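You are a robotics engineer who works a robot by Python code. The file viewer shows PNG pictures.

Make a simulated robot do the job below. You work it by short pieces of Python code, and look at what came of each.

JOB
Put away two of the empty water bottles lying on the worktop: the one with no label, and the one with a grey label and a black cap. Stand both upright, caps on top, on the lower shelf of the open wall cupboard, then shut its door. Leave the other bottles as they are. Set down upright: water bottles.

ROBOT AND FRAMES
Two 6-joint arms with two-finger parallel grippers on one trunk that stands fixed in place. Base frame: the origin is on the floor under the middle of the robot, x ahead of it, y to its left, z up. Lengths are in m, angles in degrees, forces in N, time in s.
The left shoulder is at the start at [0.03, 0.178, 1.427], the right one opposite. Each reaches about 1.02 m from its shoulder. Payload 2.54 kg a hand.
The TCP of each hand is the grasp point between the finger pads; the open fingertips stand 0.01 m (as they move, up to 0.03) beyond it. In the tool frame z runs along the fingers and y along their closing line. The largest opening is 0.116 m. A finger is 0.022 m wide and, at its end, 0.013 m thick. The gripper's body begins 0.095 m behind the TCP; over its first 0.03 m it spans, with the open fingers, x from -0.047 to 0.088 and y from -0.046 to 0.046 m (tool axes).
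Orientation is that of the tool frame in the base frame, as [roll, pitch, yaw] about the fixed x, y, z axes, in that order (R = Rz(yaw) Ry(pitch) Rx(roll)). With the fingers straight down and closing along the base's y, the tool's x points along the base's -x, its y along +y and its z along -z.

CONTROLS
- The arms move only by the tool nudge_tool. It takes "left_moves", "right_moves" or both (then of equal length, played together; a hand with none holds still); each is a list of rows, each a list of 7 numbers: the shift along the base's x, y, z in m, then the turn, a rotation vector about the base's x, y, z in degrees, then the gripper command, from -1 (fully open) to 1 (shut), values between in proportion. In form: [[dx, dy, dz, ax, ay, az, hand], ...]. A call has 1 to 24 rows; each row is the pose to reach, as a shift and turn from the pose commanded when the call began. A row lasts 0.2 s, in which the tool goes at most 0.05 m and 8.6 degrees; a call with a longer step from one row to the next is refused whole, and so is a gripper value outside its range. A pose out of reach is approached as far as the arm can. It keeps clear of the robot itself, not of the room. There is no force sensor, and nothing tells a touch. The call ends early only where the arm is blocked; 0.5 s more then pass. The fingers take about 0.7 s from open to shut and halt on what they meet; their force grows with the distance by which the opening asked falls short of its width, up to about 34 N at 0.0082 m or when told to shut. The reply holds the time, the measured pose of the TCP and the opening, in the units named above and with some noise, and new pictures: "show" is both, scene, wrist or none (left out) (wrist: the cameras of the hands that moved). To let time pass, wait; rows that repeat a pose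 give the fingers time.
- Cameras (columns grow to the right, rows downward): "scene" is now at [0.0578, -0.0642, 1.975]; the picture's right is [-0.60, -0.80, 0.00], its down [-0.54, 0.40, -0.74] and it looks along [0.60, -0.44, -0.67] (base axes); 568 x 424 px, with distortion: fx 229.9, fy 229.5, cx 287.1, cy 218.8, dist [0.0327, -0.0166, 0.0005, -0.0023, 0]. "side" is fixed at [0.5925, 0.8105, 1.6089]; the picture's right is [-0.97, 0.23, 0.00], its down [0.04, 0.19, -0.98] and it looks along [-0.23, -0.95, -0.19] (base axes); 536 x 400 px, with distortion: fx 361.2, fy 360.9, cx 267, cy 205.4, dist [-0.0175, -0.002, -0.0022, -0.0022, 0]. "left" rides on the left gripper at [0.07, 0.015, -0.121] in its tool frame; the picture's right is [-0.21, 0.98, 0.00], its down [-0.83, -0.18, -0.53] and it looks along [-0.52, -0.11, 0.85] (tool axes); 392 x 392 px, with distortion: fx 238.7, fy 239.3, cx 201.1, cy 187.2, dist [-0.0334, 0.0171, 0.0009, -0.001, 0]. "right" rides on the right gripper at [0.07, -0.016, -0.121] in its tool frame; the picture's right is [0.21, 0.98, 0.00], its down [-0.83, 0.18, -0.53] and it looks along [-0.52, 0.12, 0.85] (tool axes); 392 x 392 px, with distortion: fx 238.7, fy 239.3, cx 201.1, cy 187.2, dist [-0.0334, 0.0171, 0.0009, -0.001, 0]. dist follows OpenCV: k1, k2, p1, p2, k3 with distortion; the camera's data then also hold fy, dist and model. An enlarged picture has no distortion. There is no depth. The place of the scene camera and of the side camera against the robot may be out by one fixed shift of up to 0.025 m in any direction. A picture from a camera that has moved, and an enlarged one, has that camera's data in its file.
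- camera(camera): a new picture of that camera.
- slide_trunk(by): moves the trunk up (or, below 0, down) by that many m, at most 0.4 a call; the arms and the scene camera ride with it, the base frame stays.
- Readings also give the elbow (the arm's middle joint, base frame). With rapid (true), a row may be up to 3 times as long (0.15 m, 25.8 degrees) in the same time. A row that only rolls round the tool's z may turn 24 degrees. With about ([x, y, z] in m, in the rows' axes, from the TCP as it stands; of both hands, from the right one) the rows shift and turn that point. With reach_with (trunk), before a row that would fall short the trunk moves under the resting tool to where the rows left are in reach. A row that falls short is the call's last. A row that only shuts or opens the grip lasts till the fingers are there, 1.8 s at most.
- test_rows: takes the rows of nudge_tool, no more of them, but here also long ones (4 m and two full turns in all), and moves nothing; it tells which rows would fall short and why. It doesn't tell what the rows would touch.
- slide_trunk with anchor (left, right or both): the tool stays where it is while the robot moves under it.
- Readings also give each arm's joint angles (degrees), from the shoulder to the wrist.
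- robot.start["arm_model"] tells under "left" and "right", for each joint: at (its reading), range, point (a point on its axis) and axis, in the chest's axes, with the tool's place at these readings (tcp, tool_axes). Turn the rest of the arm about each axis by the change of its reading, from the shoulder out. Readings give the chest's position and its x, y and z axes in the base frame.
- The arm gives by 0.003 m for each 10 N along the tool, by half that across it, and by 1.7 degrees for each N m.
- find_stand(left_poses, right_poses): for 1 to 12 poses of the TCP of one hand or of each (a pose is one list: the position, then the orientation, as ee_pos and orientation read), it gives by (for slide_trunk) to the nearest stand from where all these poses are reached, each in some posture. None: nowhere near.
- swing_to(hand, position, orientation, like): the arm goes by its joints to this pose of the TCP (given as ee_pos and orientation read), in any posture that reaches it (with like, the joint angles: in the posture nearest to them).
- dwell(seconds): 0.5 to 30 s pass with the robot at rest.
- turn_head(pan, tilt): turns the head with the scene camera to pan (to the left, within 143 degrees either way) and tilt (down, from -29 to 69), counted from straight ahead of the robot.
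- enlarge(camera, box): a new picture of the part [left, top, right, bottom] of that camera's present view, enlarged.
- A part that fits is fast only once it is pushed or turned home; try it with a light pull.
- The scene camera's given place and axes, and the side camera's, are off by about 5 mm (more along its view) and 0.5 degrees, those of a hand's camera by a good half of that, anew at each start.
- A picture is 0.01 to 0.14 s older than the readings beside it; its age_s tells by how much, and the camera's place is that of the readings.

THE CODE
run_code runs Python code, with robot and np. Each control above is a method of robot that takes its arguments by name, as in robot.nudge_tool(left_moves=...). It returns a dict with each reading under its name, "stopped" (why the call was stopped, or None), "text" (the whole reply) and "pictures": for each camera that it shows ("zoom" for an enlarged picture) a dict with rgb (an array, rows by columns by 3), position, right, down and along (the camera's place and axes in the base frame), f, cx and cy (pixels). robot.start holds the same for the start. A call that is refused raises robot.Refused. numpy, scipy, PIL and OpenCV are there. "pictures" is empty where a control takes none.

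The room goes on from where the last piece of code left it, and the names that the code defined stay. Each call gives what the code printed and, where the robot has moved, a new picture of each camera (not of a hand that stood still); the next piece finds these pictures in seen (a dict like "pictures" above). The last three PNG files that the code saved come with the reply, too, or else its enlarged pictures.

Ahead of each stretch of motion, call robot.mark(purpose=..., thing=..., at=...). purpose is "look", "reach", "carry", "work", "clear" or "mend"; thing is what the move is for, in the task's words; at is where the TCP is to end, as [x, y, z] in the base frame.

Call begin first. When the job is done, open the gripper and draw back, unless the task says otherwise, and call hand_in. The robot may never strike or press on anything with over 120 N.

Request:
begin()

```text
The code runs in /workdir/runs/start0.
clock: 0.0
left_ee_pos: [0.4701, -0.0349, 1.7156]
left_orientation: [-180.0, 0.0, -180.0]
left_grip_width: 0.1162
left_joint angles: [-25.9, 22.4, 0.0, 50.3, 0.0, 90.0, 25.9]
left_elbow: [0.1522, 0.118, 1.751]
right_ee_pos: [0.2613, -0.3424, 1.7158]
right_orientation: [180.0, -0.1, -180.0]
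right_grip_width: 0.116
right_joint angles: [35.3, -13.6, 0.0, 54.1, 0.0, 90.0, -35.3]
right_elbow: [-0.0393, -0.1314, 1.767]
trunk travel left (down, up): [-0.475, 0.065]
chest position: [0.0018, -0.0011, 1.4261]
chest axes: [[1.0, -0.0002, -0.0018], [0.0002, 1.0, 0.0008], [0.0018, -0.0008, 1.0]]
head pan, tilt: [-36.6, 41.9]
at 0 s; pictures: scene, right, left, side
```

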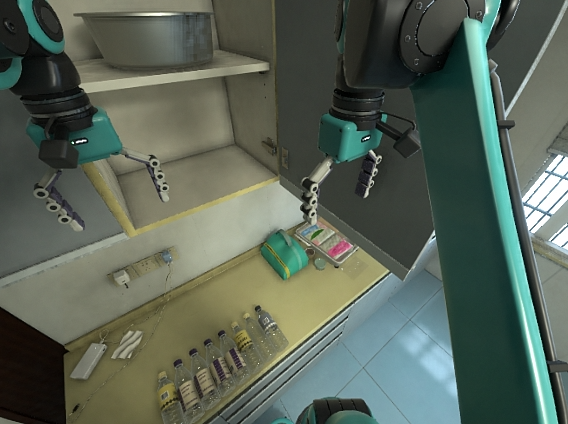

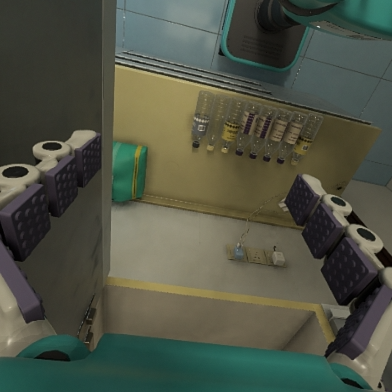

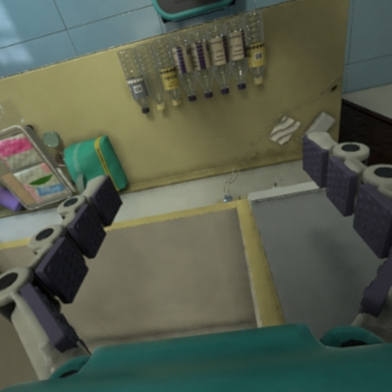

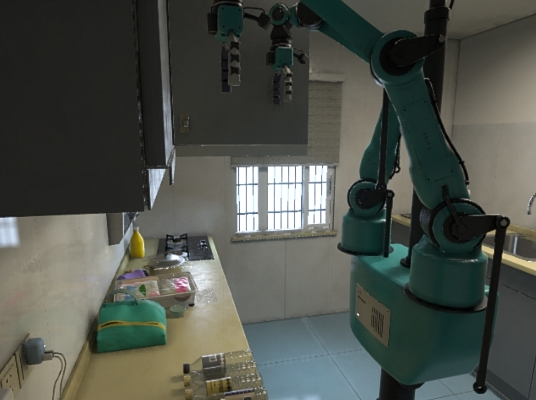

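```python
import json
print(robot.start.keys())
print(json.dumps(robot.start["arm_model"],default=str))
for k,p in robot.start["pictures"].items():
    print(k,{a:(b if a!='rgb' else b.shape) for a,b in p.items()})
from PIL import Image
def save(p,name,s=1):
    im=Image.fromarray(p['rgb'] if isinstance(p,dict) else p)
    if s!=1: im=im.resize((int(im.width*s),int(im.height*s)),Image.LANCZOS)
    im.save(name)
Z={}
Z['s1']=robot.enlarge(camera='scene',box=[145,290,305,424])['pictures']['zoom']
Z['r1']=robot.enlarge(camera='right',box=[180,70,330,180])['pictures']['zoom']
Z['l1']=robot.enlarge(camera='left',box=[110,5,280,125])['pictures']['zoom']
for k in Z: 
    save(Z[k],k+'.png'); print(k,{a:(b if a!='rgb' else b.shape) for a,b in Z[k].items()})
```

```text
dict_keys(['stopped', 'text', 'clock', 'left_ee_pos', 'left_orientation', 'left_grip_width', 'left_joint angles', 'left_elbow', 'right_ee_pos', 'right_orientation', 'right_grip_width', 'right_joint angles', 'right_elbow', 'trunk travel left (down, up)', 'chest position', 'chest axes', 'head pan, tilt', 'pictures', 'arm_model'])
{"left": {"at": [-25.91, 22.38, 0.0, 50.33, -0.02, 89.95, 25.89], "range": [[-129.0, 129.0], [-52.0, 84.0], [0.0, 0.0], [28.0, 167.0], [-164.0, 164.0], [-115.0, 115.0], [-172.0, 172.0]], "point": [[0.0277, 0.1792, -0.1625], [0.0274, 0.1793, 0.0012], [0.0635, 0.1618, 0.0994], [0.1479, 0.1208, 0.3284], [0.3735, 0.0112, 0.5373], [0.4635, -0.0325, 0.5375], [0.4636, -0.0325, 0.4725]], "axis": [[-0.0018, 0.0008, 1.0], [0.0, 0.0, 0.0], [0.0, 0.0, 0.0], [0.0, 0.0, 0.0], [-0.8995, 0.4369, -0.002], [0.4369, 0.8995, 0.0004], [-0.0028, 0.0009, 1.0]], "slides": [false, false, false, false, false, false, false], "tcp": [0.4641, -0.0327, 0.2925], "tool_axes": [[-1.0, 0.0002, -0.0028], [0.0002, 1.0, -0.0009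], [0.0028, -0.0009, -1.0]]}, "right": {"at": [35.34, -13.57, 0.0, 54.07, 0.02, 89.96, -35.33], "range": [[-129.0, 129.0], [-52.0, 84.0], [0.0, 0.0], [28.0, 167.0], [-164.0, 164.0], [-115.0, 115.0], [-172.0, 172.0]], "point": [[0.0277, -0.1771, -0.1622], [0.0274, -0.1769, 0.0015], [0.0069, -0.1624, 0.1046], [-0.0409, -0.1286, 0.3451], [0.1743, -0.2813, 0.5371], [0.2559, -0.3392, 0.5373], [0.256, -0.3392, 0.4723]], "axis": [[0.0018, -0.0008, -1.0], [0.0, 0.0, 0.0], [0.0, 0.0, 0.0], [0.0, 0.0, 0.0], [0.8157, -0.5784, 0.002], [0.5784, 0.8157, 0.0008], [0.0027, -0.0009, -1.0]], "slides": [false, false, false, false, false, false, false], "tcp": [0.2565, -0.3394, 0.2923], "tool_axes": [[-1.0, 0.0002, -0.0027], [0.0002, 1.0, -0.0009], [0.0027, -0.0009, -1.0]]}}
scene {'position': array([ 0.0578, -0.0642,  1.975 ]), 'right': array([-5.959e-01, -8.030e-01,  4.000e-04]), 'down': array([-0.538 ,  0.3989, -0.7426]), 'along': array([ 0.5962, -0.4427, -0.6697]), 'f': 229.9, 'cx': 287.1, 'cy': 218.8, 'fy': 229.5, 'dist': array([ 0.0327, -0.0166,  0.0005, -0.0023,  0.    ]), 'model': 'radial', 'age_s': 0.076, 'rgb': (424, 568, 3)}
right {'position': array([ 0.1929, -0.3577,  1.8375]), 'right': array([-2.153e-01,  9.766e-01,  4.000e-04]), 'down': array([0.8265, 0.1819, 0.5328]), 'along': array([ 0.5202,  0.115 , -0.8463]), 'f': 238.7, 'cx': 201.1, 'cy': 187.2, 'fy': 239.3, 'dist': array([-0.0334,  0.0171,  0.0009, -0.001 ,  0.    ]), 'model': 'radial', 'age_s': 0.078, 'rgb': (392, 392, 3)}
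left {'position': array([ 0.4009, -0.0213,  1.8355]), 'right': array([0.2148, 0.9766, 0.0011]), 'down': array([ 0.8262, -0.1823,  0.5331]), 'along': array([ 0.5208, -0.1136, -0.846 ]), 'f': 238.7, 'cx': 201.1, 'cy': 187.2, 'fy': 239.3, 'dist': array([-0.0334,  0.0171,  0.0009, -0.001 ,  0.    ]), 'model': 'radial', 'age_s': 0.07, 'rgb': (392, 392, 3)}
side {'position': array([0.5925, 0.8105, 1.6089]), 'right': array([-0.9727,  0.2321,  0.    ]), 'down': array([ 0.0445,  0.1865, -0.9815]), 'along': array([-0.2278, -0.9547, -0.1917]), 'f': 361.2, 'cx': 267.0, 'cy': 205.4, 'fy': 360.9, 'dist': array([-0.0175, -0.002 , -0.0022, -0.0022,  0.    ]), 'model': 'radial', 'age_s': 0.092, 'rgb': (400, 536, 3)}
s1 {'position': array([ 0.0578, -0.0642,  1.975 ]), 'right': array([-5.959e-01, -8.030e-01,  4.000e-04]), 'down': array([-0.538 ,  0.3989, -0.7426]), 'along': array([ 0.5962, -0.4427, -0.6697]), 'f': 733.9, 'cx': 478.3, 'cy': -224.3, 'age_s': 0.076, 'rgb': (421, 568, 3)}
r1 {'position': array([ 0.1929, -0.3577,  1.8375]), 'right': array([-2.153e-01,  9.766e-01,  4.000e-04]), 'down': array([0.8265, 0.1819, 0.5328]), 'along': array([ 0.5202,  0.115 , -0.8463]), 'f': 614.7, 'cx': 54.4, 'cy': 358.2, 'age_s': 0.078, 'rgb': (392, 392, 3)}
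l1 {'position': array([ 0.4009, -0.0213,  1.8355]), 'right': array([0.2148, 0.9766, 0.0011]), 'down': array([ 0.8262, -0.1823,  0.5331]), 'along': array([ 0.5208, -0.1136, -0.846 ]), 'f': 541.2, 'cx': 209.5, 'cy': 472.5, 'age_s': 0.07, 'rgb': (392, 392, 3)}
at 0 s; pictures: s1.png, r1.png, l1.png
```

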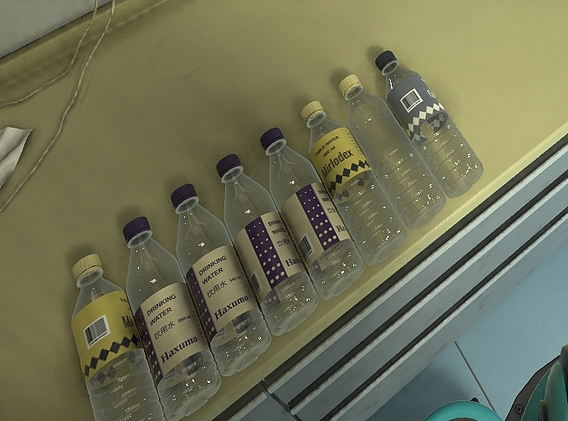

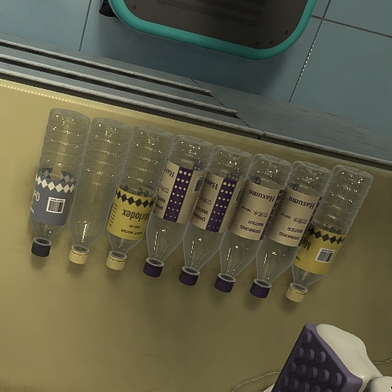

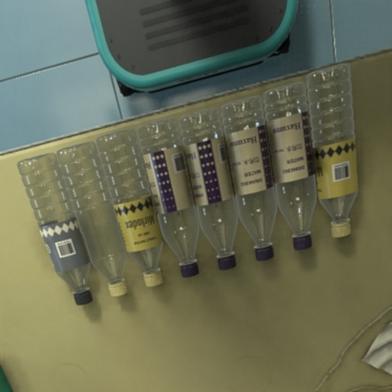

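```python
import cv2
S0=robot.start['pictures']
def ray(p,u,v):
    if 'dist' in p:
        K=np.array([[p['f'],0,p['cx']],[0,p.get('fy',p['f']),p['cy']],[0,0,1]])
        x,y=cv2.undistortPoints(np.array([[[u,v]]],float),K,np.array(p['dist'],float))[0,0]
    else:
        x,y=(u-p['cx'])/p['f'],(v-p['cy'])/p.get('fy',p['f'])
    d=x*np.array(p['right'])+y*np.array(p['down'])+np.array(p['along'])
    return np.array(p['position']),d/np.linalg.norm(d)
def proj(p,X):
    X=np.atleast_2d(np.array(X,float))-p['position']
    c=np.stack([X@p['right'],X@p['down'],X@p['along']],1)
    K=np.array([[p['f'],0,p['cx']],[0,p.get('fy',p['f']),p['cy']],[0,0,1]])
    return cv2.projectPoints(c,np.zeros(3),np.zeros(3),K,np.array(p.get('dist',np.zeros(5)),float))[0][:,0]
def tri(*obs):
    A=np.zeros((3,3));b=np.zeros(3);R=[]
    for p,u,v in obs:
        o,d=ray(p,u,v);M=np.eye(3)-np.outer(d,d);A+=M;b+=M@o;R.append((o,d))
    X=np.linalg.solve(A,b)
    return X.round(4),[round(float(np.linalg.norm(np.cross(X-o,d))),4) for o,d in R]
def onplane(p,u,v,ax,val):
    o,d=ray(p,u,v);return (o+d*(val-o[ax])/d[ax]).round(4)
def zoom(cam,box,name,s=1.5):
    p=robot.enlarge(camera=cam,box=box)['pictures']['zoom']
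    q=dict(p)
    if s!=1:
        q['rgb']=cv2.resize(p['rgb'],None,fx=s,fy=s,interpolation=cv2.INTER_CUBIC)
        q['f']=p['f']*s;q['cx']=(p['cx']+.5)*s-.5;q['cy']=(p['cy']+.5)*s-.5
    Z[name]=q;save(q,name+'.png');return q
zoom('scene',[215,295,305,375],'s2',1.5)
zoom('right',[185,85,255,160],'r2',2)
zoom('left',[112,35,192,120],'l2',2)
```

```text
at 0 s; pictures: s2.png, r2.png, l2.png
```

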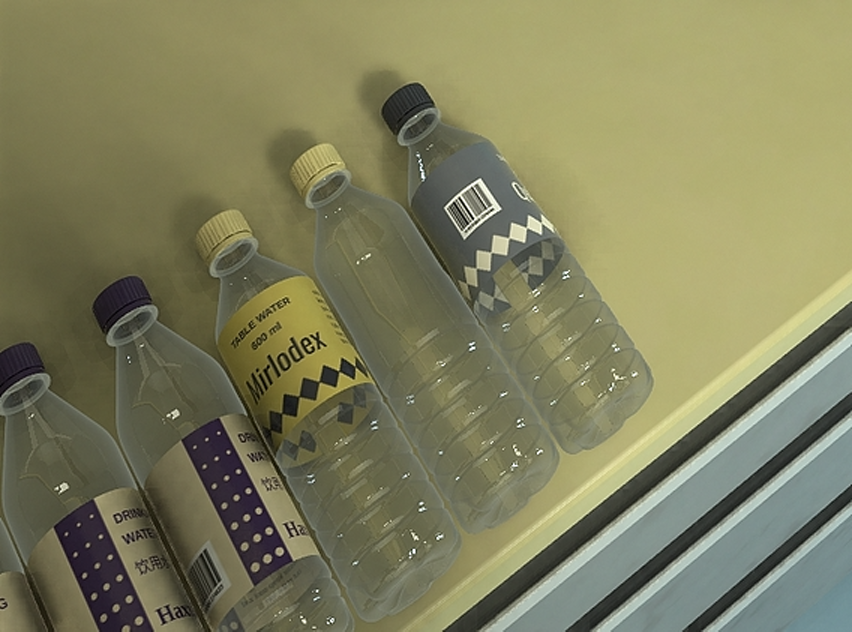

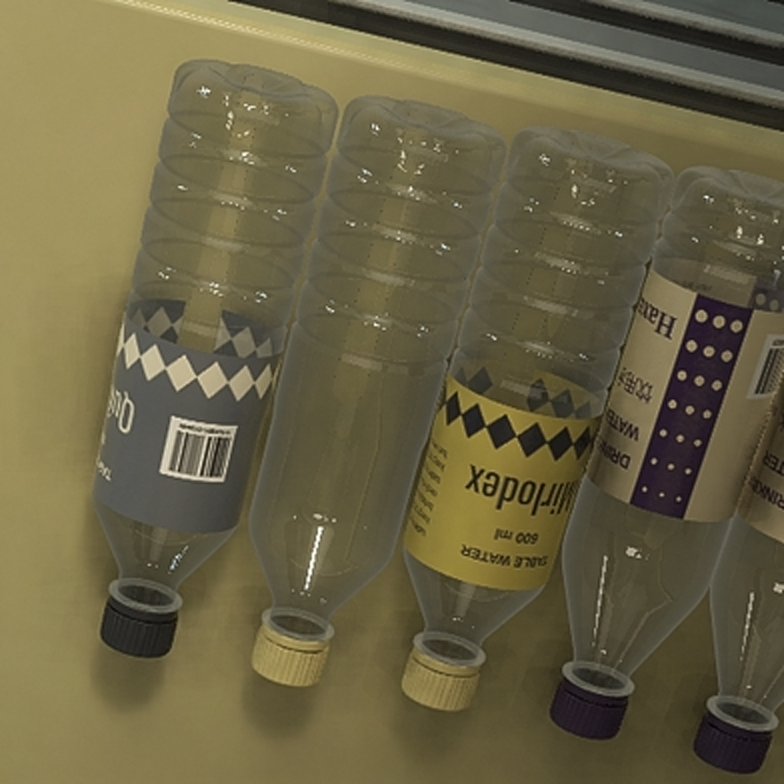

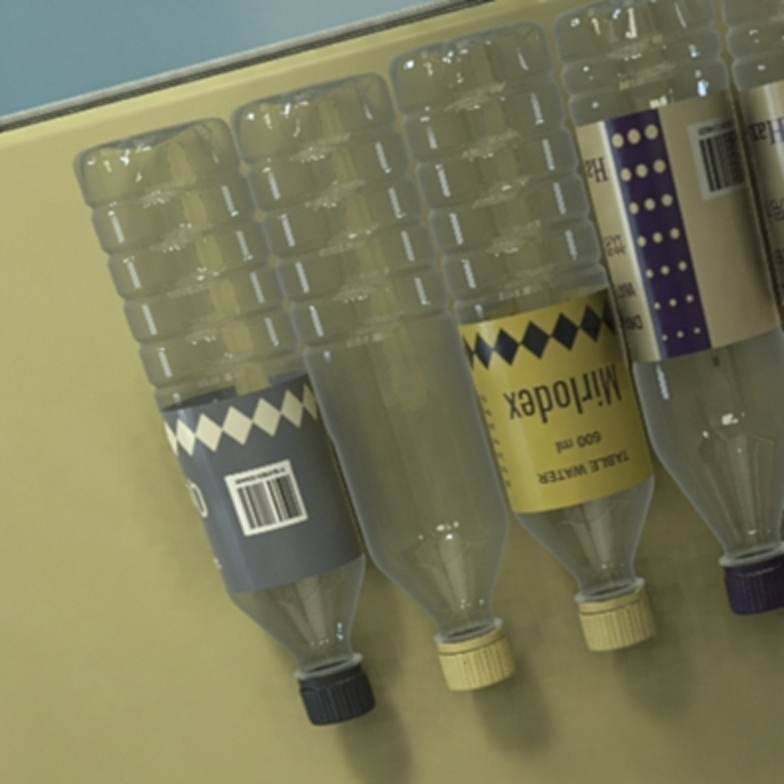

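```python
zoom('scene',[60,20,320,250],'s3',1.6)
zoom('side',[120,0,340,200],'d3',1.6)
zoom('side',[80,230,290,400],'d4',1.6)
```

```text
at 0 s; pictures: s3.png, d3.png, d4.png
```

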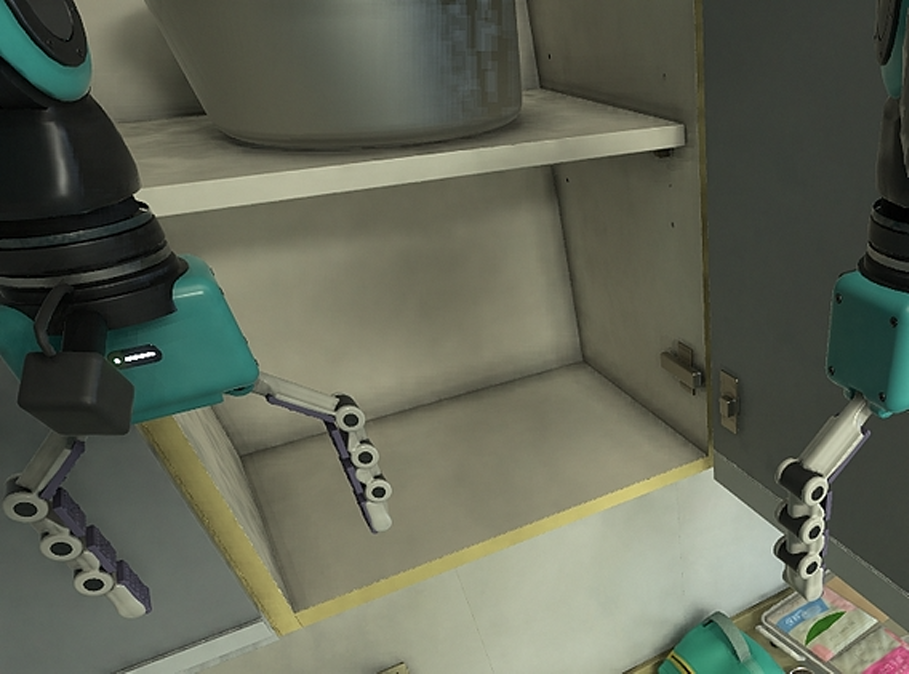

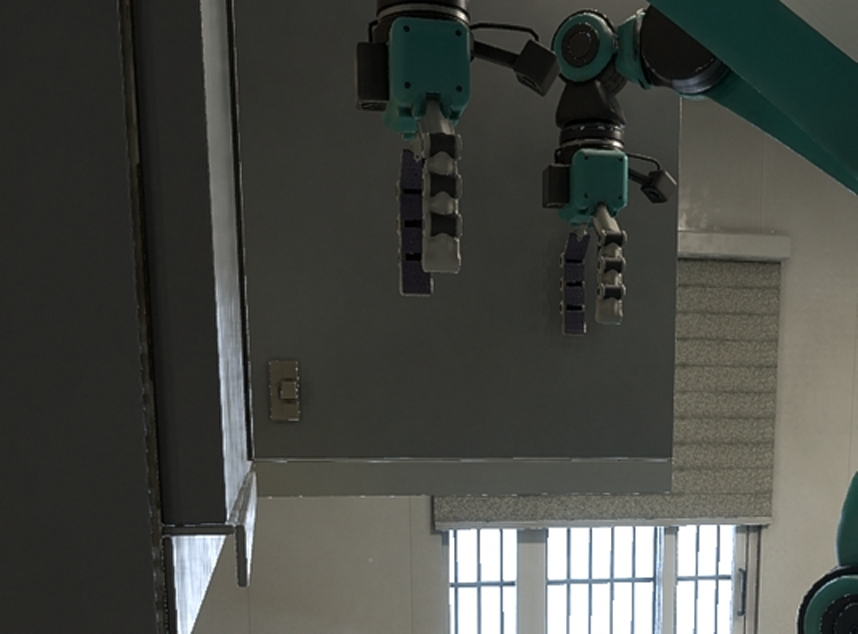

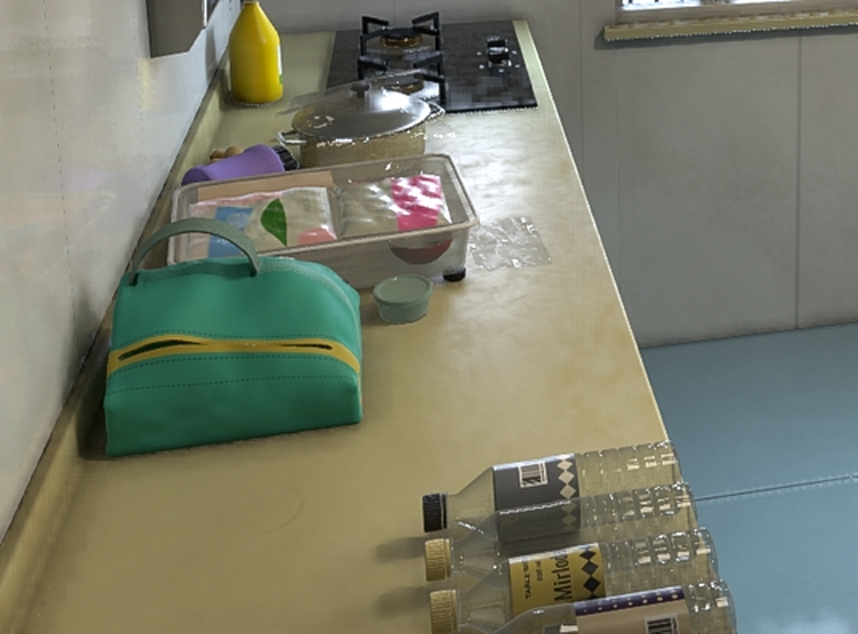

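```python
s2,r2,l2,d4,s3,d3=[Z[k] for k in 's2 r2 l2 d4 s3 d3'.split()]
for n,o in dict(black=[(s2,408,107),(r2,140,627),(l2,337,696),(d4,435,513)],
  nolab=[(s2,318,168),(r2,290,655),(l2,476,661),(d4,438,559)],
  yel=[(s2,224,234),(r2,441,678),(l2,616,620),(d4,443,611)]).items():
    print(n,tri(*o),tri(*o[1:3]),tri(o[0],o[3]))
print('barcode',tri((s2,472,208),(r2,199,451),(l2,268,498),(d4,534,473)),tri((r2,199,451),(l2,268,498)))
# cupboard lower-left front corner etc
save(S0['right'],'a.png',2.5);save(S0['left'],'b.png',2.5);save(S0['scene'],'c.png',2)
```

```text
black (array([ 0.6008, -0.2916,  0.8434]), [0.008, 0.0077, 0.0054, 0.0044]) (array([ 0.5962, -0.2947,  0.8438]), [0.004, 0.004]) (array([ 0.6038, -0.2843,  0.8492]), [0.0014, 0.0014])
nolab (array([ 0.5993, -0.2257,  0.8447]), [0.0083, 0.008, 0.0051, 0.0046]) (array([ 0.5951, -0.229 ,  0.843 ]), [0.0039, 0.0039]) (array([ 0.6023, -0.2184,  0.851 ]), [0.0015, 0.0015])
yel (array([ 0.596 , -0.1596,  0.8455]), [0.0087, 0.0087, 0.0053, 0.0052]) (array([ 0.5913, -0.1628,  0.8435]), [0.0041, 0.0041]) (array([ 0.5997, -0.1525,  0.8521]), [0.0014, 0.0014])
barcode (array([ 0.5108, -0.2849,  0.873 ]), [0.0084, 0.008, 0.0047, 0.0055]) (array([ 0.5074, -0.2886,  0.8692]), [0.0038, 0.0038])
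at 0 s; pictures: a.png, b.png, c.png
```

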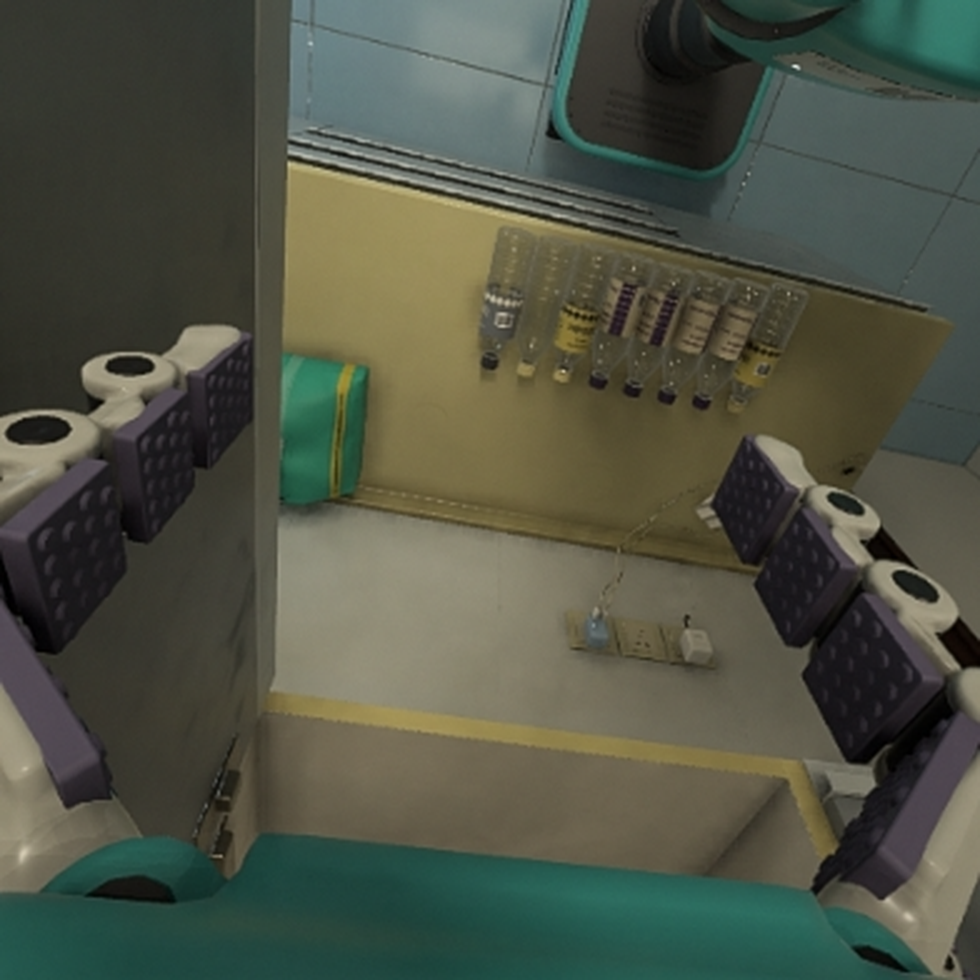

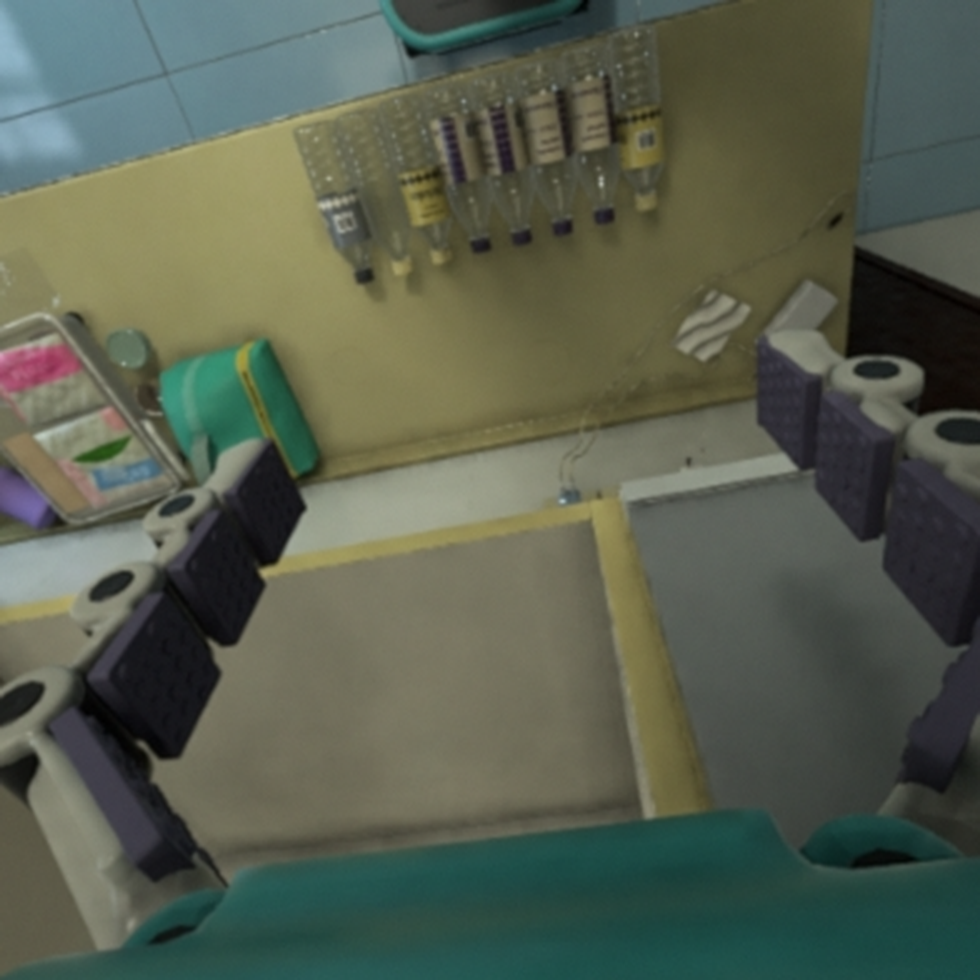

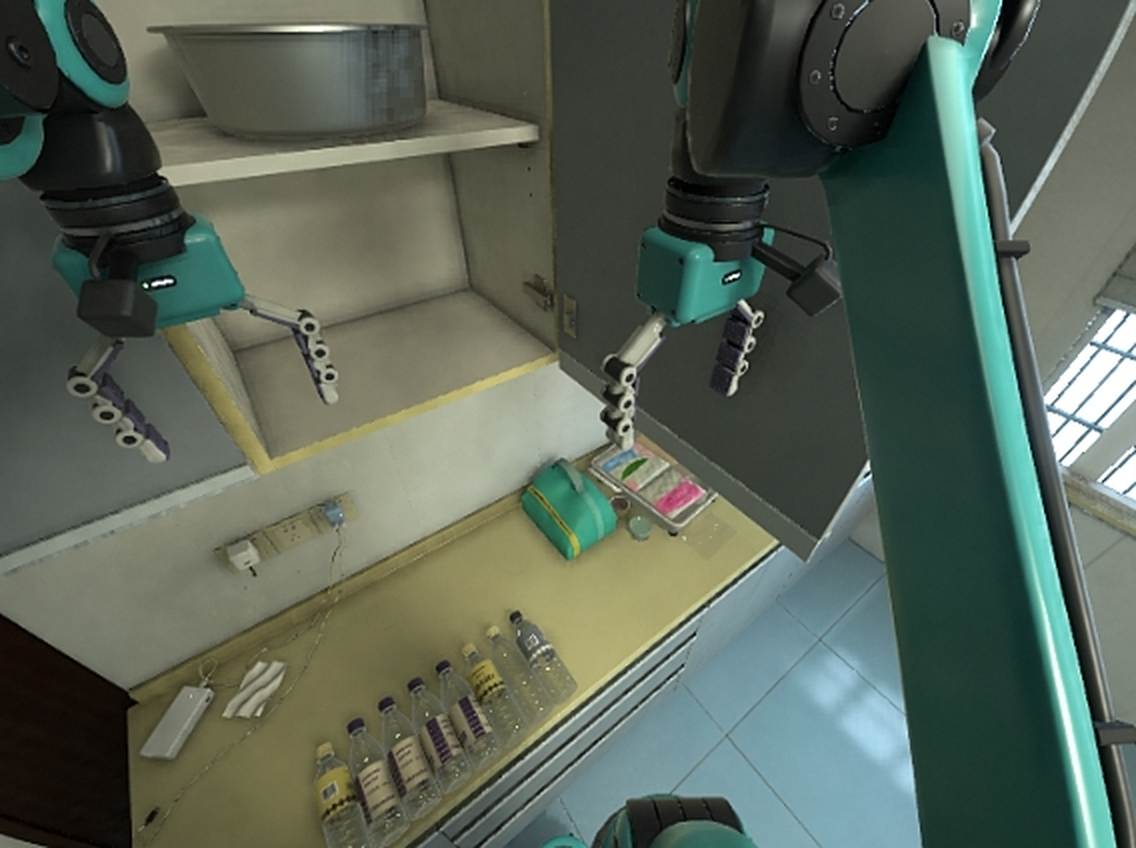

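```python
R0,L0,C0,D0=S0['right'],S0['left'],S0['scene'],S0['side']
def un(u,v,s): return ((u+.5)/s-.5,(v+.5)/s-.5)
o=[(s3,297,613),(R0,*un(788,777,2.5)),(L0,*un(593,517,2.5))]
print('in-left-front',tri(*o),tri(*o[1:]),tri(o[0],o[1]),tri(o[0],o[2]))
o=[(s3,709,457),(R0,*un(265,710,2.5))]
print('in-right-front',tri(*o))
o=[(s3,241,456),(L0,*un(640,797,2.5))]
print('back-left',tri(*o))
print('hinge plate', tri((s3,730,402),(d3,285,391)))
print('door low outer', tri((C0,*un(808,560,2)),(d3,671,492)), tri((C0,*un(820,541,2)),(d3,672,459)))
for z in (1.45,1.46,1.47,1.48):
    print(z,[onplane(s3,u,v,2,z) for u,v in [(297,613),(709,457),(241,456),(583,361)]])
zoom('scene',[330,120,450,290],'s4',1.8)
zoom('side',[140,100,330,200],'d5',1.8)
zoom('right',[60,230,190,360],'r3',2)
```

```text
in-left-front (array([ 0.6219, -0.0119,  1.5533]), [0.0068, 0.0034, 0.0038]) (array([ 0.6196, -0.0146,  1.5516]), [0.0004, 0.0004]) (array([ 0.6318, -0.0066,  1.5477]), [0.004, 0.004]) (array([ 0.5999, -0.0129,  1.5768]), [0.0026, 0.0026])
in-right-front (array([ 0.6357, -0.4536,  1.5439]), [0.002, 0.002])
back-left (array([ 0.7824, -0.0185,  1.6325]), [0.0018, 0.0018])
hinge plate (array([ 0.5739, -0.4396,  1.6467]), [0.0002, 0.0002])
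door low outer (array([ 0.1394, -0.4451,  1.5342]), [0.0036, 0.0036]) (array([ 0.139 , -0.4441,  1.5716]), [0.0041, 0.0041])
1.45 [array([0.7713, 0.0068, 1.45  ]), array([ 0.7656, -0.5406,  1.45  ]), array([1.1726, 0.004 , 1.45  ]), array([ 1.168 , -0.5438,  1.45  ])]
1.46 [array([0.7577, 0.0054, 1.46  ]), array([ 0.7521, -0.5316,  1.46  ]), array([1.1514, 0.0027, 1.46  ]), array([ 1.1468, -0.5347,  1.46  ])]
1.47 [array([0.7441, 0.0041, 1.47  ]), array([ 0.7386, -0.5225,  1.47  ]), array([1.1302e+00, 1.4000e-03, 1.4700e+00]), array([ 1.1257, -0.5255,  1.47  ])]
1.48 [array([0.7305, 0.0027, 1.48  ]), array([ 0.7252, -0.5134,  1.48  ]), array([1.1089e+00, 1.0000e-04, 1.4800e+00]), array([ 1.1045, -0.5164,  1.48  ])]
at 0 s; pictures: s4.png, d5.png, r3.png
```

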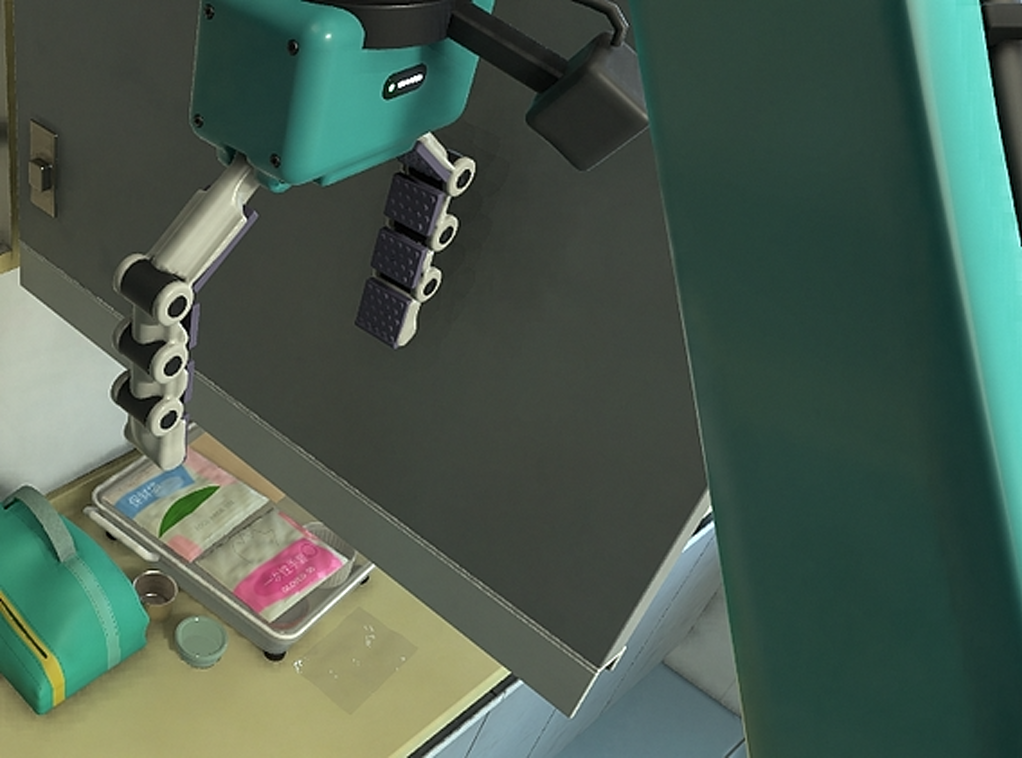

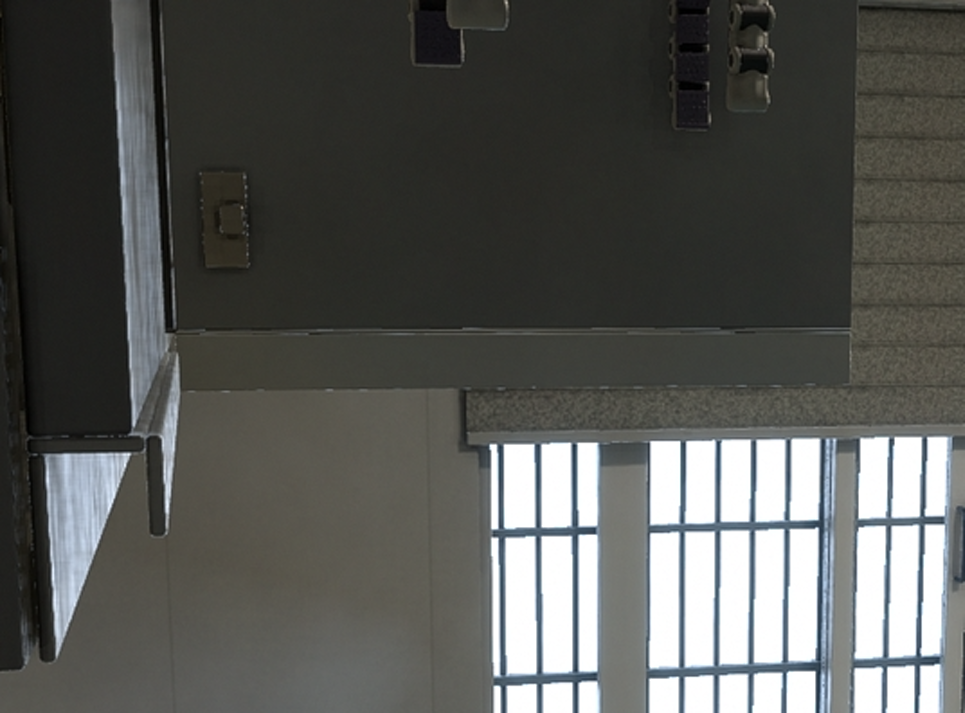

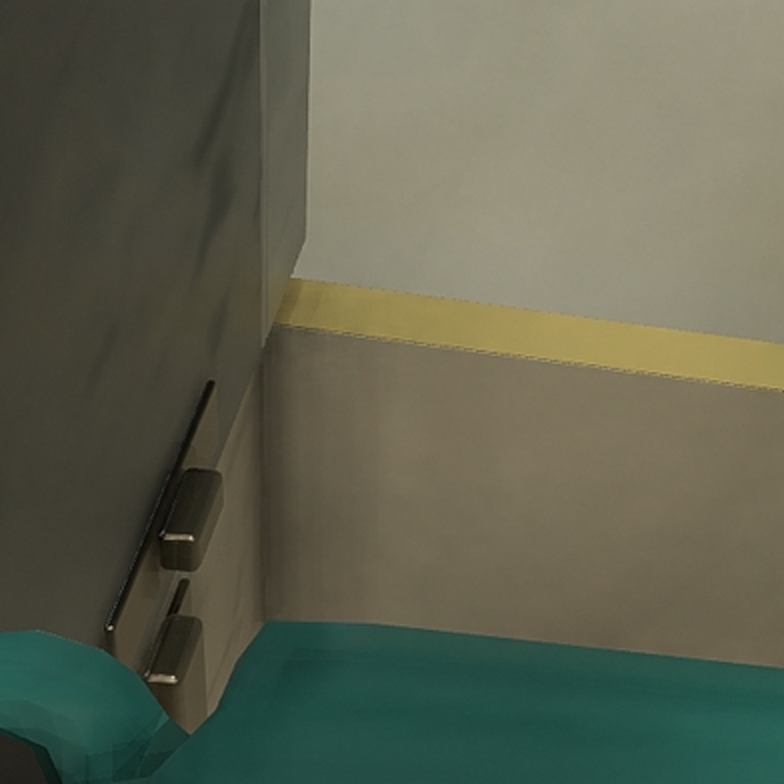

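```python
for n,P in dict(Ln=[0.4701,-0.0349+0.064,1.7056],Lf=[0.4701,-0.0349-0.058,1.7056],Rn=[0.2613,-0.3424+0.064,1.7058],Rf=[0.2613,-0.3424-0.058,1.7058]).items():
    print(n,'d3',proj(d3,P).round(1),'s3',proj(s3,P).round(1),'s4',proj(Z['s4'],P).round(1))
print(tri((d3,441,272),(s3,137,612)),tri((d3,416,294),(s3,376,530)))
print(tri((d3,609,323),(Z['s4'],165,465)),tri((d3,573,335),(Z['s4'],377,337)))
zoom('side',[195,0,325,120],'d6',2)
zoom('scene',[20,150,150,250],'s5',1.8)
zoom('left',[190,170,310,340],'l3',2)
```

```text
Ln d3 [[451.  279.2]] s3 [[170.6 609. ]] s4 [[-802.9  482. ]]
Lf d3 [[426.6 299. ]] s3 [[391.7 530.4]] s4 [[-468.   362.9]]
Rn d3 [[616.8 325.2]] s3 [[822.8 590.3]] s4 [[185.2 453.6]]
Rf d3 [[583.3 335. ]] s3 [[960.  515.9]] s4 [[393.1 340.9]]
(array([0.4784, 0.0444, 1.7071]), [0.0011, 0.0011]) (array([ 0.4782, -0.0848,  1.7067]), [0.0018, 0.0018])
(array([ 0.2677, -0.272 ,  1.7043]), [0.0044, 0.0044]) (array([ 0.2711, -0.4009,  1.7043]), [0.002, 0.002])
at 0 s; pictures: d6.png, s5.png, l3.png
```

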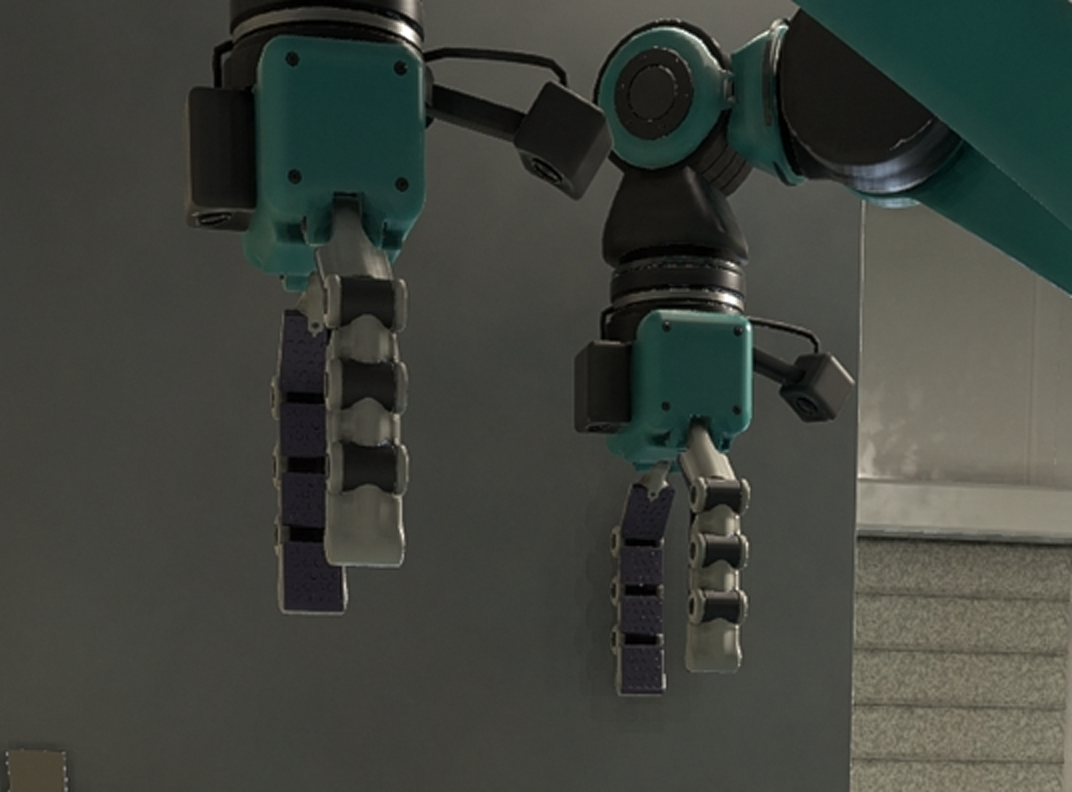

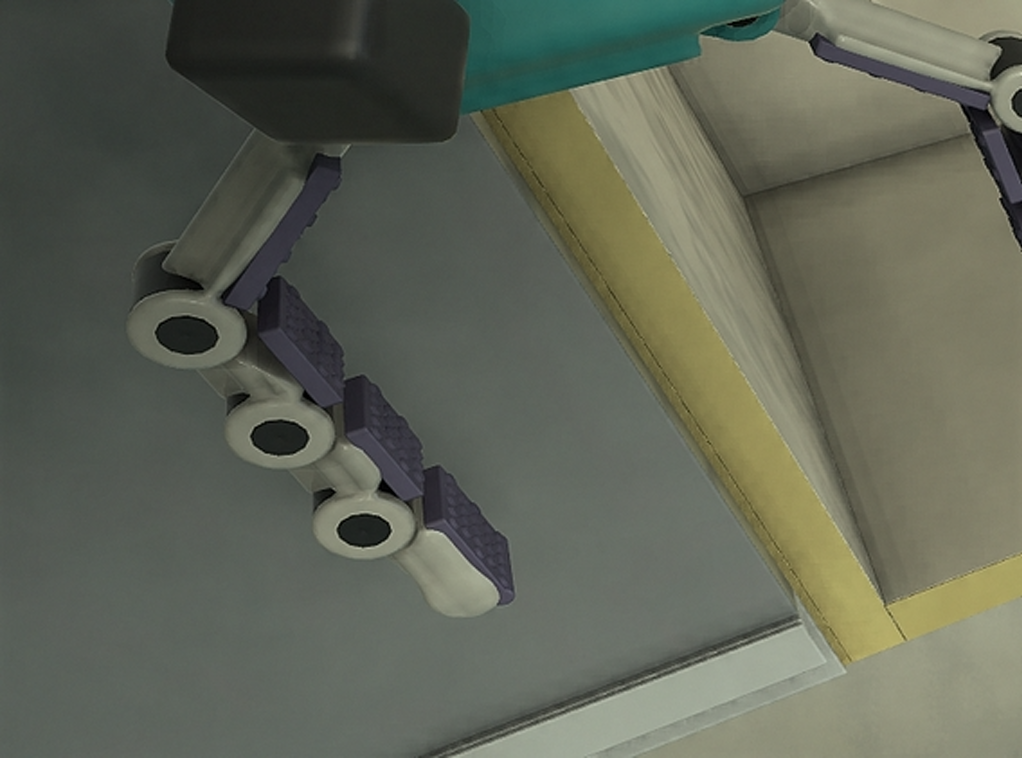

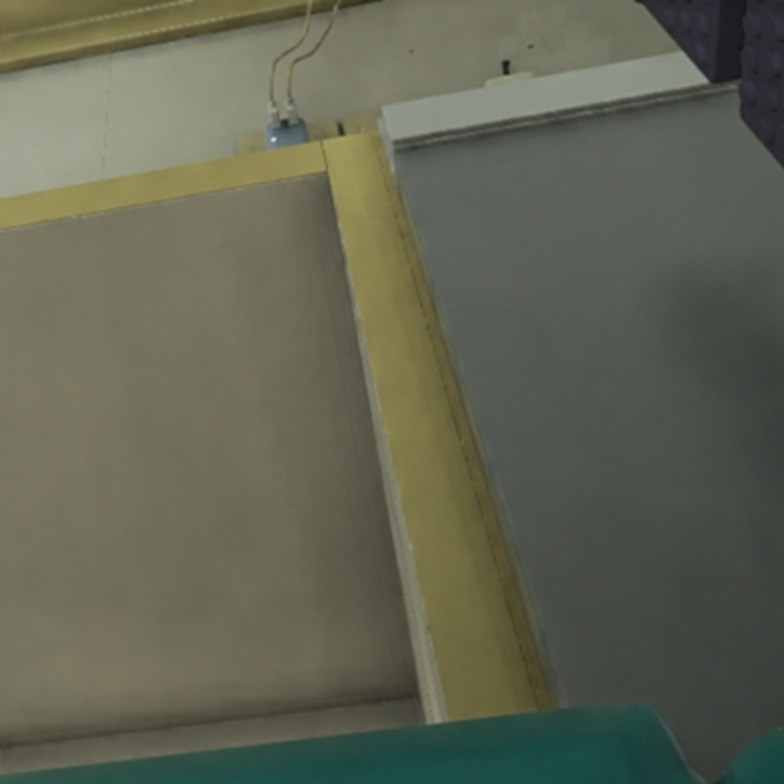

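```python
from scipy.optimize import least_squares
from scipy.spatial.transform import Rotation as Rot
CAMS=['scene','side','left','right']
CAL={c:np.zeros(6) for c in CAMS}; CAL['shift']=np.zeros(3)
def corr(cam,p,cal=None):
    cal=cal or CAL
    A=np.stack([p['right'],p['down'],p['along']],1)
    q=dict(p); q['position']=p['position']+A@cal[cam][:3]+(cal['shift'] if cam in('scene','side') else 0)
    B=A@Rot.from_rotvec(cal[cam][3:]).as_matrix()
    q['right'],q['down'],q['along']=B.T
    return q
OBS=[];PRI={}
def add(n,*obs,prior=None):
    for o in obs: OBS.append((n,)+tuple(o))
    if prior is not None: PRI[n]=prior
def BA():
    names=sorted({o[0] for o in OBS})
    X0=[]
    for n in names:
        oo=[(o[2],o[3],o[4]) for o in OBS if o[0]==n]
        X0.append(np.array(PRI[n][0]) if n in PRI and len(oo)<2 else tri(*oo)[0])
    def unpack(x):
        cal={c:x[6*i:6*i+6] for i,c in enumerate(CAMS)};cal['shift']=x[24:27]
        return cal,dict(zip(names,x[27:].reshape(-1,3)))
    def res(x):
        cal,P=unpack(x);r=[]
        for o in OBS:
            n,c,p,u,v=o[:5];q=corr(c,p,cal);oo,d=ray(q,u,v);w=P[n]-oo;L=np.linalg.norm(w)
            sig=o[5] if len(o)>5 else 0.0015
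            e=w/L-d; r+=list(e/np.hypot(sig,0.0007/L))
        for n,(X,s) in PRI.items(): r+=list((P[n]-X)/s)
        for c in CAMS:
            k=1 if c in('scene','side') else .55
            r+=list(cal[c][:3]/(k*np.array([.003,.003,.005])))+list(cal[c][3:]/(k*np.radians(.35)))
        r+=list(cal['shift']/.012)
        return np.array(r)
    s=least_squares(res,np.r_[np.zeros(27),np.ravel(X0)],loss='soft_l1',f_scale=2,x_scale=0.01)
    cal,P=unpack(s.x);CAL.update(cal)
    cov=np.linalg.inv(s.jac.T@s.jac);sd=np.sqrt(np.diag(cov))[27:].reshape(-1,3)
    r=res(s.x)
    for i,n in enumerate(names):
        e=[round(float(np.linalg.norm(r[3*j:3*j+3])),1) for j,o in enumerate(OBS) if o[0]==n]
        print(n,P[n].round(4),'sd',(sd[i]*1000).round(1),e)
    for c in CAMS: print(c,(cal[c][:3]*1000).round(1),np.degrees(cal[c][3:]).round(2))
    print('shift',cal['shift'].round(4))
    return P
s1,r1,l1,s4,s5,l3,r3,d5,d6=[Z[k] for k in 's1 r1 l1 s4 s5 l3 r3 d5 d6'.split()]
add('capG',('scene',s2,408,107),('right',r2,140,627),('left',l2,337,696),('side',d4,435,513))
add('capN',('scene',s2,318,168),('right',r2,290,655),('left',l2,476,661),('side',d4,438,559))
add('capY',('scene',s2,224,234),('right',r2,441,678),('left',l2,616,620),('side',d4,443,611))
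add('cap8',('scene',s1,88,267),('right',r1,296,293),('left',l1,341,229))
add('cap6',('scene',s1,183,195),('right',r1,226,283),('left',l1,263,253))
add('bar',('scene',s2,472,208),('right',r2,199,451),('left',l2,268,498),('side',d4,534,473))
add('cupLF',('scene',s5,887,605),('right',R0,*un(788,777,2.5),.003),('left',l3,328,174))
add('cupLFb',('scene',s5,905,640),('left',l3,322,142))
add('cupLB',('scene',s5,744,196),('left',l3,417,692,.003))
add('cupRF',('scene',s3,709,457,.003),('right',r3,270,325,.004))
add('hp_b',('scene',s4,55,218),('side',d5,248,267),('right',r3,211,382,.003))
add('hp_t',('scene',s4,58,136),('side',d5,247,172),('right',r3,109,630,.003))
add('doorlip',('scene',s4,571,717),('side',d5,849,385))
add('doorlow',('scene',s4,598,671),('side',d5,850,329))
add('Rf',('side',d6,641,694),('scene',s4,376,336),prior=([0.2613,-0.3424-0.058,1.7058],np.array([.001,.0015,.003])))
add('Lf',('side',d6,313,611),prior=([0.4701,-0.0349-0.058,1.7056],np.array([.001,.0015,.003])))
add('cup',('side',d4,402,293,.003),('scene',s4,201,638,.003),('left',L0,*un(128,349,2.5),.004))
P=BA()
```

```text
Lf [ 0.47   -0.0928  1.7068] sd [0.9 1.5 2.1] [0.3]
Rf [ 0.2614 -0.4013  1.7068] sd [0.9 1.4 2. ] [0.6, 0.5]
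bar [ 0.5057 -0.2872  0.877 ] sd [2.8 2.8 6.2] [0.6, 0.3, 0.2, 0.2]
cap6 [0.5865 0.0337 0.8579] sd [3.8 3.  8.8] [0.6, 1.3, 1.0]
cap8 [0.5803 0.1668 0.8482] sd [3.9 3.7 9.2] [0.5, 0.2, 0.4]
capG [ 0.5949 -0.2938  0.8482] sd [3.1 2.9 6.6] [0.2, 0.4, 0.2, 0.4]
capN [ 0.5935 -0.2284  0.849 ] sd [3.1 2.8 6.5] [0.2, 0.2, 0.0, 0.1]
capY [ 0.5904 -0.1627  0.8494] sd [3.1 2.7 6.4] [0.3, 0.1, 0.3, 0.3]
cup [ 0.6233 -0.7469  0.8387] sd [ 5.   9.  10.8] [0.1, 0.1, 0.1]
cupLB [ 0.9367 -0.0163  1.5522] sd [43.   2.9 21.5] [0.3, 0.4]
cupLF [ 0.6225 -0.0148  1.55  ] sd [3.6 1.8 3.8] [0.1, 0.1, 0.1]
cupLFb [ 0.6192 -0.0146  1.5363] sd [5.1 1.8 5.8] [0.1, 0.1]
cupRF [ 0.6154 -0.4505  1.5557] sd [9.  4.3 6.5] [0.3, 0.2]
doorlip [ 0.131  -0.4483  1.534 ] sd [1.9 3.1 3.3] [0.1, 0.2]
doorlow [ 0.1312 -0.4468  1.5734] sd [1.8 3.2 3.2] [0.3, 0.5]
hp_b [ 0.5511 -0.4438  1.6162] sd [2.4 2.2 2.4] [0.7, 0.4, 0.7]
hp_t [ 0.5488 -0.4435  1.6764] sd [2.4 2.1 2.2] [0.4, 0.1, 0.4]
scene [ 1.2 -0.4  1.7] [-0.   -0.05 -0.35]
side [ 0.3  0.2 -2.3] [0.09 0.29 0.03]
left [ 0.  -0.4 -1.4] [0.17 0.03 0.03]
right [0.8 0.5 4.3] [-0.17 -0.12  0.06]
shift [-0.0047 -0.0083 -0.0029]
at 0 s; pictures: none, as the robot has not moved
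```

```python
c3=corr('scene',s3)
for n,(u,v) in dict(sh_top=(683,125),sh_bot=(684,146),sh_back=(540,88),floor_back=(583,361),sh_front_top_edge=(701,20),hingeblock=(700,385)).items():
    print(n,onplane(c3,u,v,1,-0.452))
print([onplane(c3,u,v,2,1.551) for u,v in [(297,613),(709,457),(241,456),(583,361)]])
print([onplane(c3,u,v,0,0.65) for u,v in [(158,216),(420,181),(684,146)]])
cl=corr('left',l2);cr=corr('right',r2);cs=corr('scene',s2);cd=corr('side',d4)
zc=0.849
print('G left view', [onplane(cl,u,v,2,zc) for u,v in [(340,722),(76,160),(228,122),(165,408),(306,375),(228,590),(364,556),(153,140)]])
print('N left view', [onplane(cl,u,v,2,zc) for u,v in [(479,688),(233,116),(386,80),(370,555),(508,520),(308,92),(440,660),(513,651)]])
# worktop front edge
for z in (0.80,0.815,0.83):
    print(z,[onplane(cl,u,v,2,z) for u,v in [(0,133),(480,3)]],[onplane(cd,u,v,2,z) for u,v in [(560,135),(665,430)]],[onplane(cs,u,v,2,z) for u,v in [(852,292),(440,632)]])
def FK(hand,q,chest):
    q=np.radians(q);s=1 if hand=='left' else -1
    h=s*q[0];Rz=Rot.from_rotvec([0,0,h]).as_matrix()
    sh=np.array(chest)+[0.0274,s*0.178+0.001,0.0013]
    el=sh+Rz@[0.3536*np.sin(q[1]),0,0.3536*np.cos(q[1])]
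    w5=el+Rz@[0.3264*np.sin(q[3]),0,0.3264*np.cos(q[3])]
    wc=w5+Rz@[0.1,0,0]
    return sh,el,w5,wc
for h in('left','right'): print(np.round(FK(h,robot.start[h+'_joint angles'],robot.start['chest position']),4))
```

```text
sh_top [ 0.6443 -0.452   1.8713]
sh_bot [ 0.644  -0.452   1.8559]
sh_back [ 0.9385 -0.452   1.8715]
floor_back [ 0.935  -0.452   1.5538]
sh_front_top_edge [ 0.6127 -0.452   1.9424]
hingeblock [ 0.6312 -0.452   1.6367]
[array([ 0.6213, -0.0164,  1.551 ]), array([ 0.6207, -0.4542,  1.551 ]), array([ 0.9397, -0.0172,  1.551 ]), array([ 0.941 , -0.4546,  1.551 ])]
[array([ 0.65  , -0.0607,  1.8542]), array([ 0.65  , -0.2241,  1.8545]), array([ 0.65  , -0.4558,  1.8547])]
G left view [array([ 0.606 , -0.2965,  0.849 ]), array([ 0.3734, -0.325 ,  0.849 ]), array([ 0.3741, -0.2612,  0.849 ]), array([ 0.4663, -0.3246,  0.849 ]), array([ 0.467 , -0.2624,  0.849 ]), array([ 0.5411, -0.3253,  0.849 ]), array([ 0.5405, -0.2624,  0.849 ]), array([ 0.3735, -0.2925,  0.849 ])]
N left view [array([ 0.6051, -0.2305,  0.849 ]), array([ 0.3726, -0.2585,  0.849 ]), array([ 0.374 , -0.1957,  0.849 ]), array([ 0.5406, -0.2597,  0.849 ]), array([ 0.5398, -0.1969,  0.849 ]), array([ 0.3713, -0.2269,  0.849 ]), array([ 0.5897, -0.2438,  0.849 ]), array([ 0.5929, -0.2109,  0.849 ])]
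0.8 [array([ 0.3562, -0.367 ,  0.8   ]), array([ 0.3556, -0.1586,  0.8   ])] [array([ 0.3644, -1.3463,  0.8   ]), array([ 0.3554, -0.4459,  0.8   ])] [array([ 0.3538, -0.4631,  0.8   ]), array([ 0.3509, -0.1637,  0.8   ])]
0.815 [array([ 0.3568, -0.362 ,  0.815 ]), array([ 0.3562, -0.1566,  0.815 ])] [array([ 0.3686, -1.3063,  0.815 ]), array([ 0.3597, -0.4226,  0.815 ])] [array([ 0.3499, -0.4581,  0.815 ]), array([ 0.347 , -0.1626,  0.815 ])]
0.83 [array([ 0.3574, -0.357 ,  0.83  ]), array([ 0.3568, -0.1546,  0.83  ])] [array([ 0.3727, -1.2663,  0.83  ]), array([ 0.3641, -0.3994,  0.83  ])] [array([ 0.3461, -0.4531,  0.83  ]), array([ 0.3432, -0.1614,  0.83  ])]
[[ 0.0292  0.1779  1.4274]
 [ 0.1504  0.119   1.7543]
 [ 0.3763  0.0093  1.9628]
 [ 0.4663 -0.0343  1.9628]]
[[ 0.0292 -0.1781  1.4274]
 [-0.0387 -0.1301  1.7711]
 [ 0.1771 -0.2828  1.9625]
 [ 0.2587 -0.3406  1.9625]]
at 0 s; pictures: none, as the robot has not moved
```

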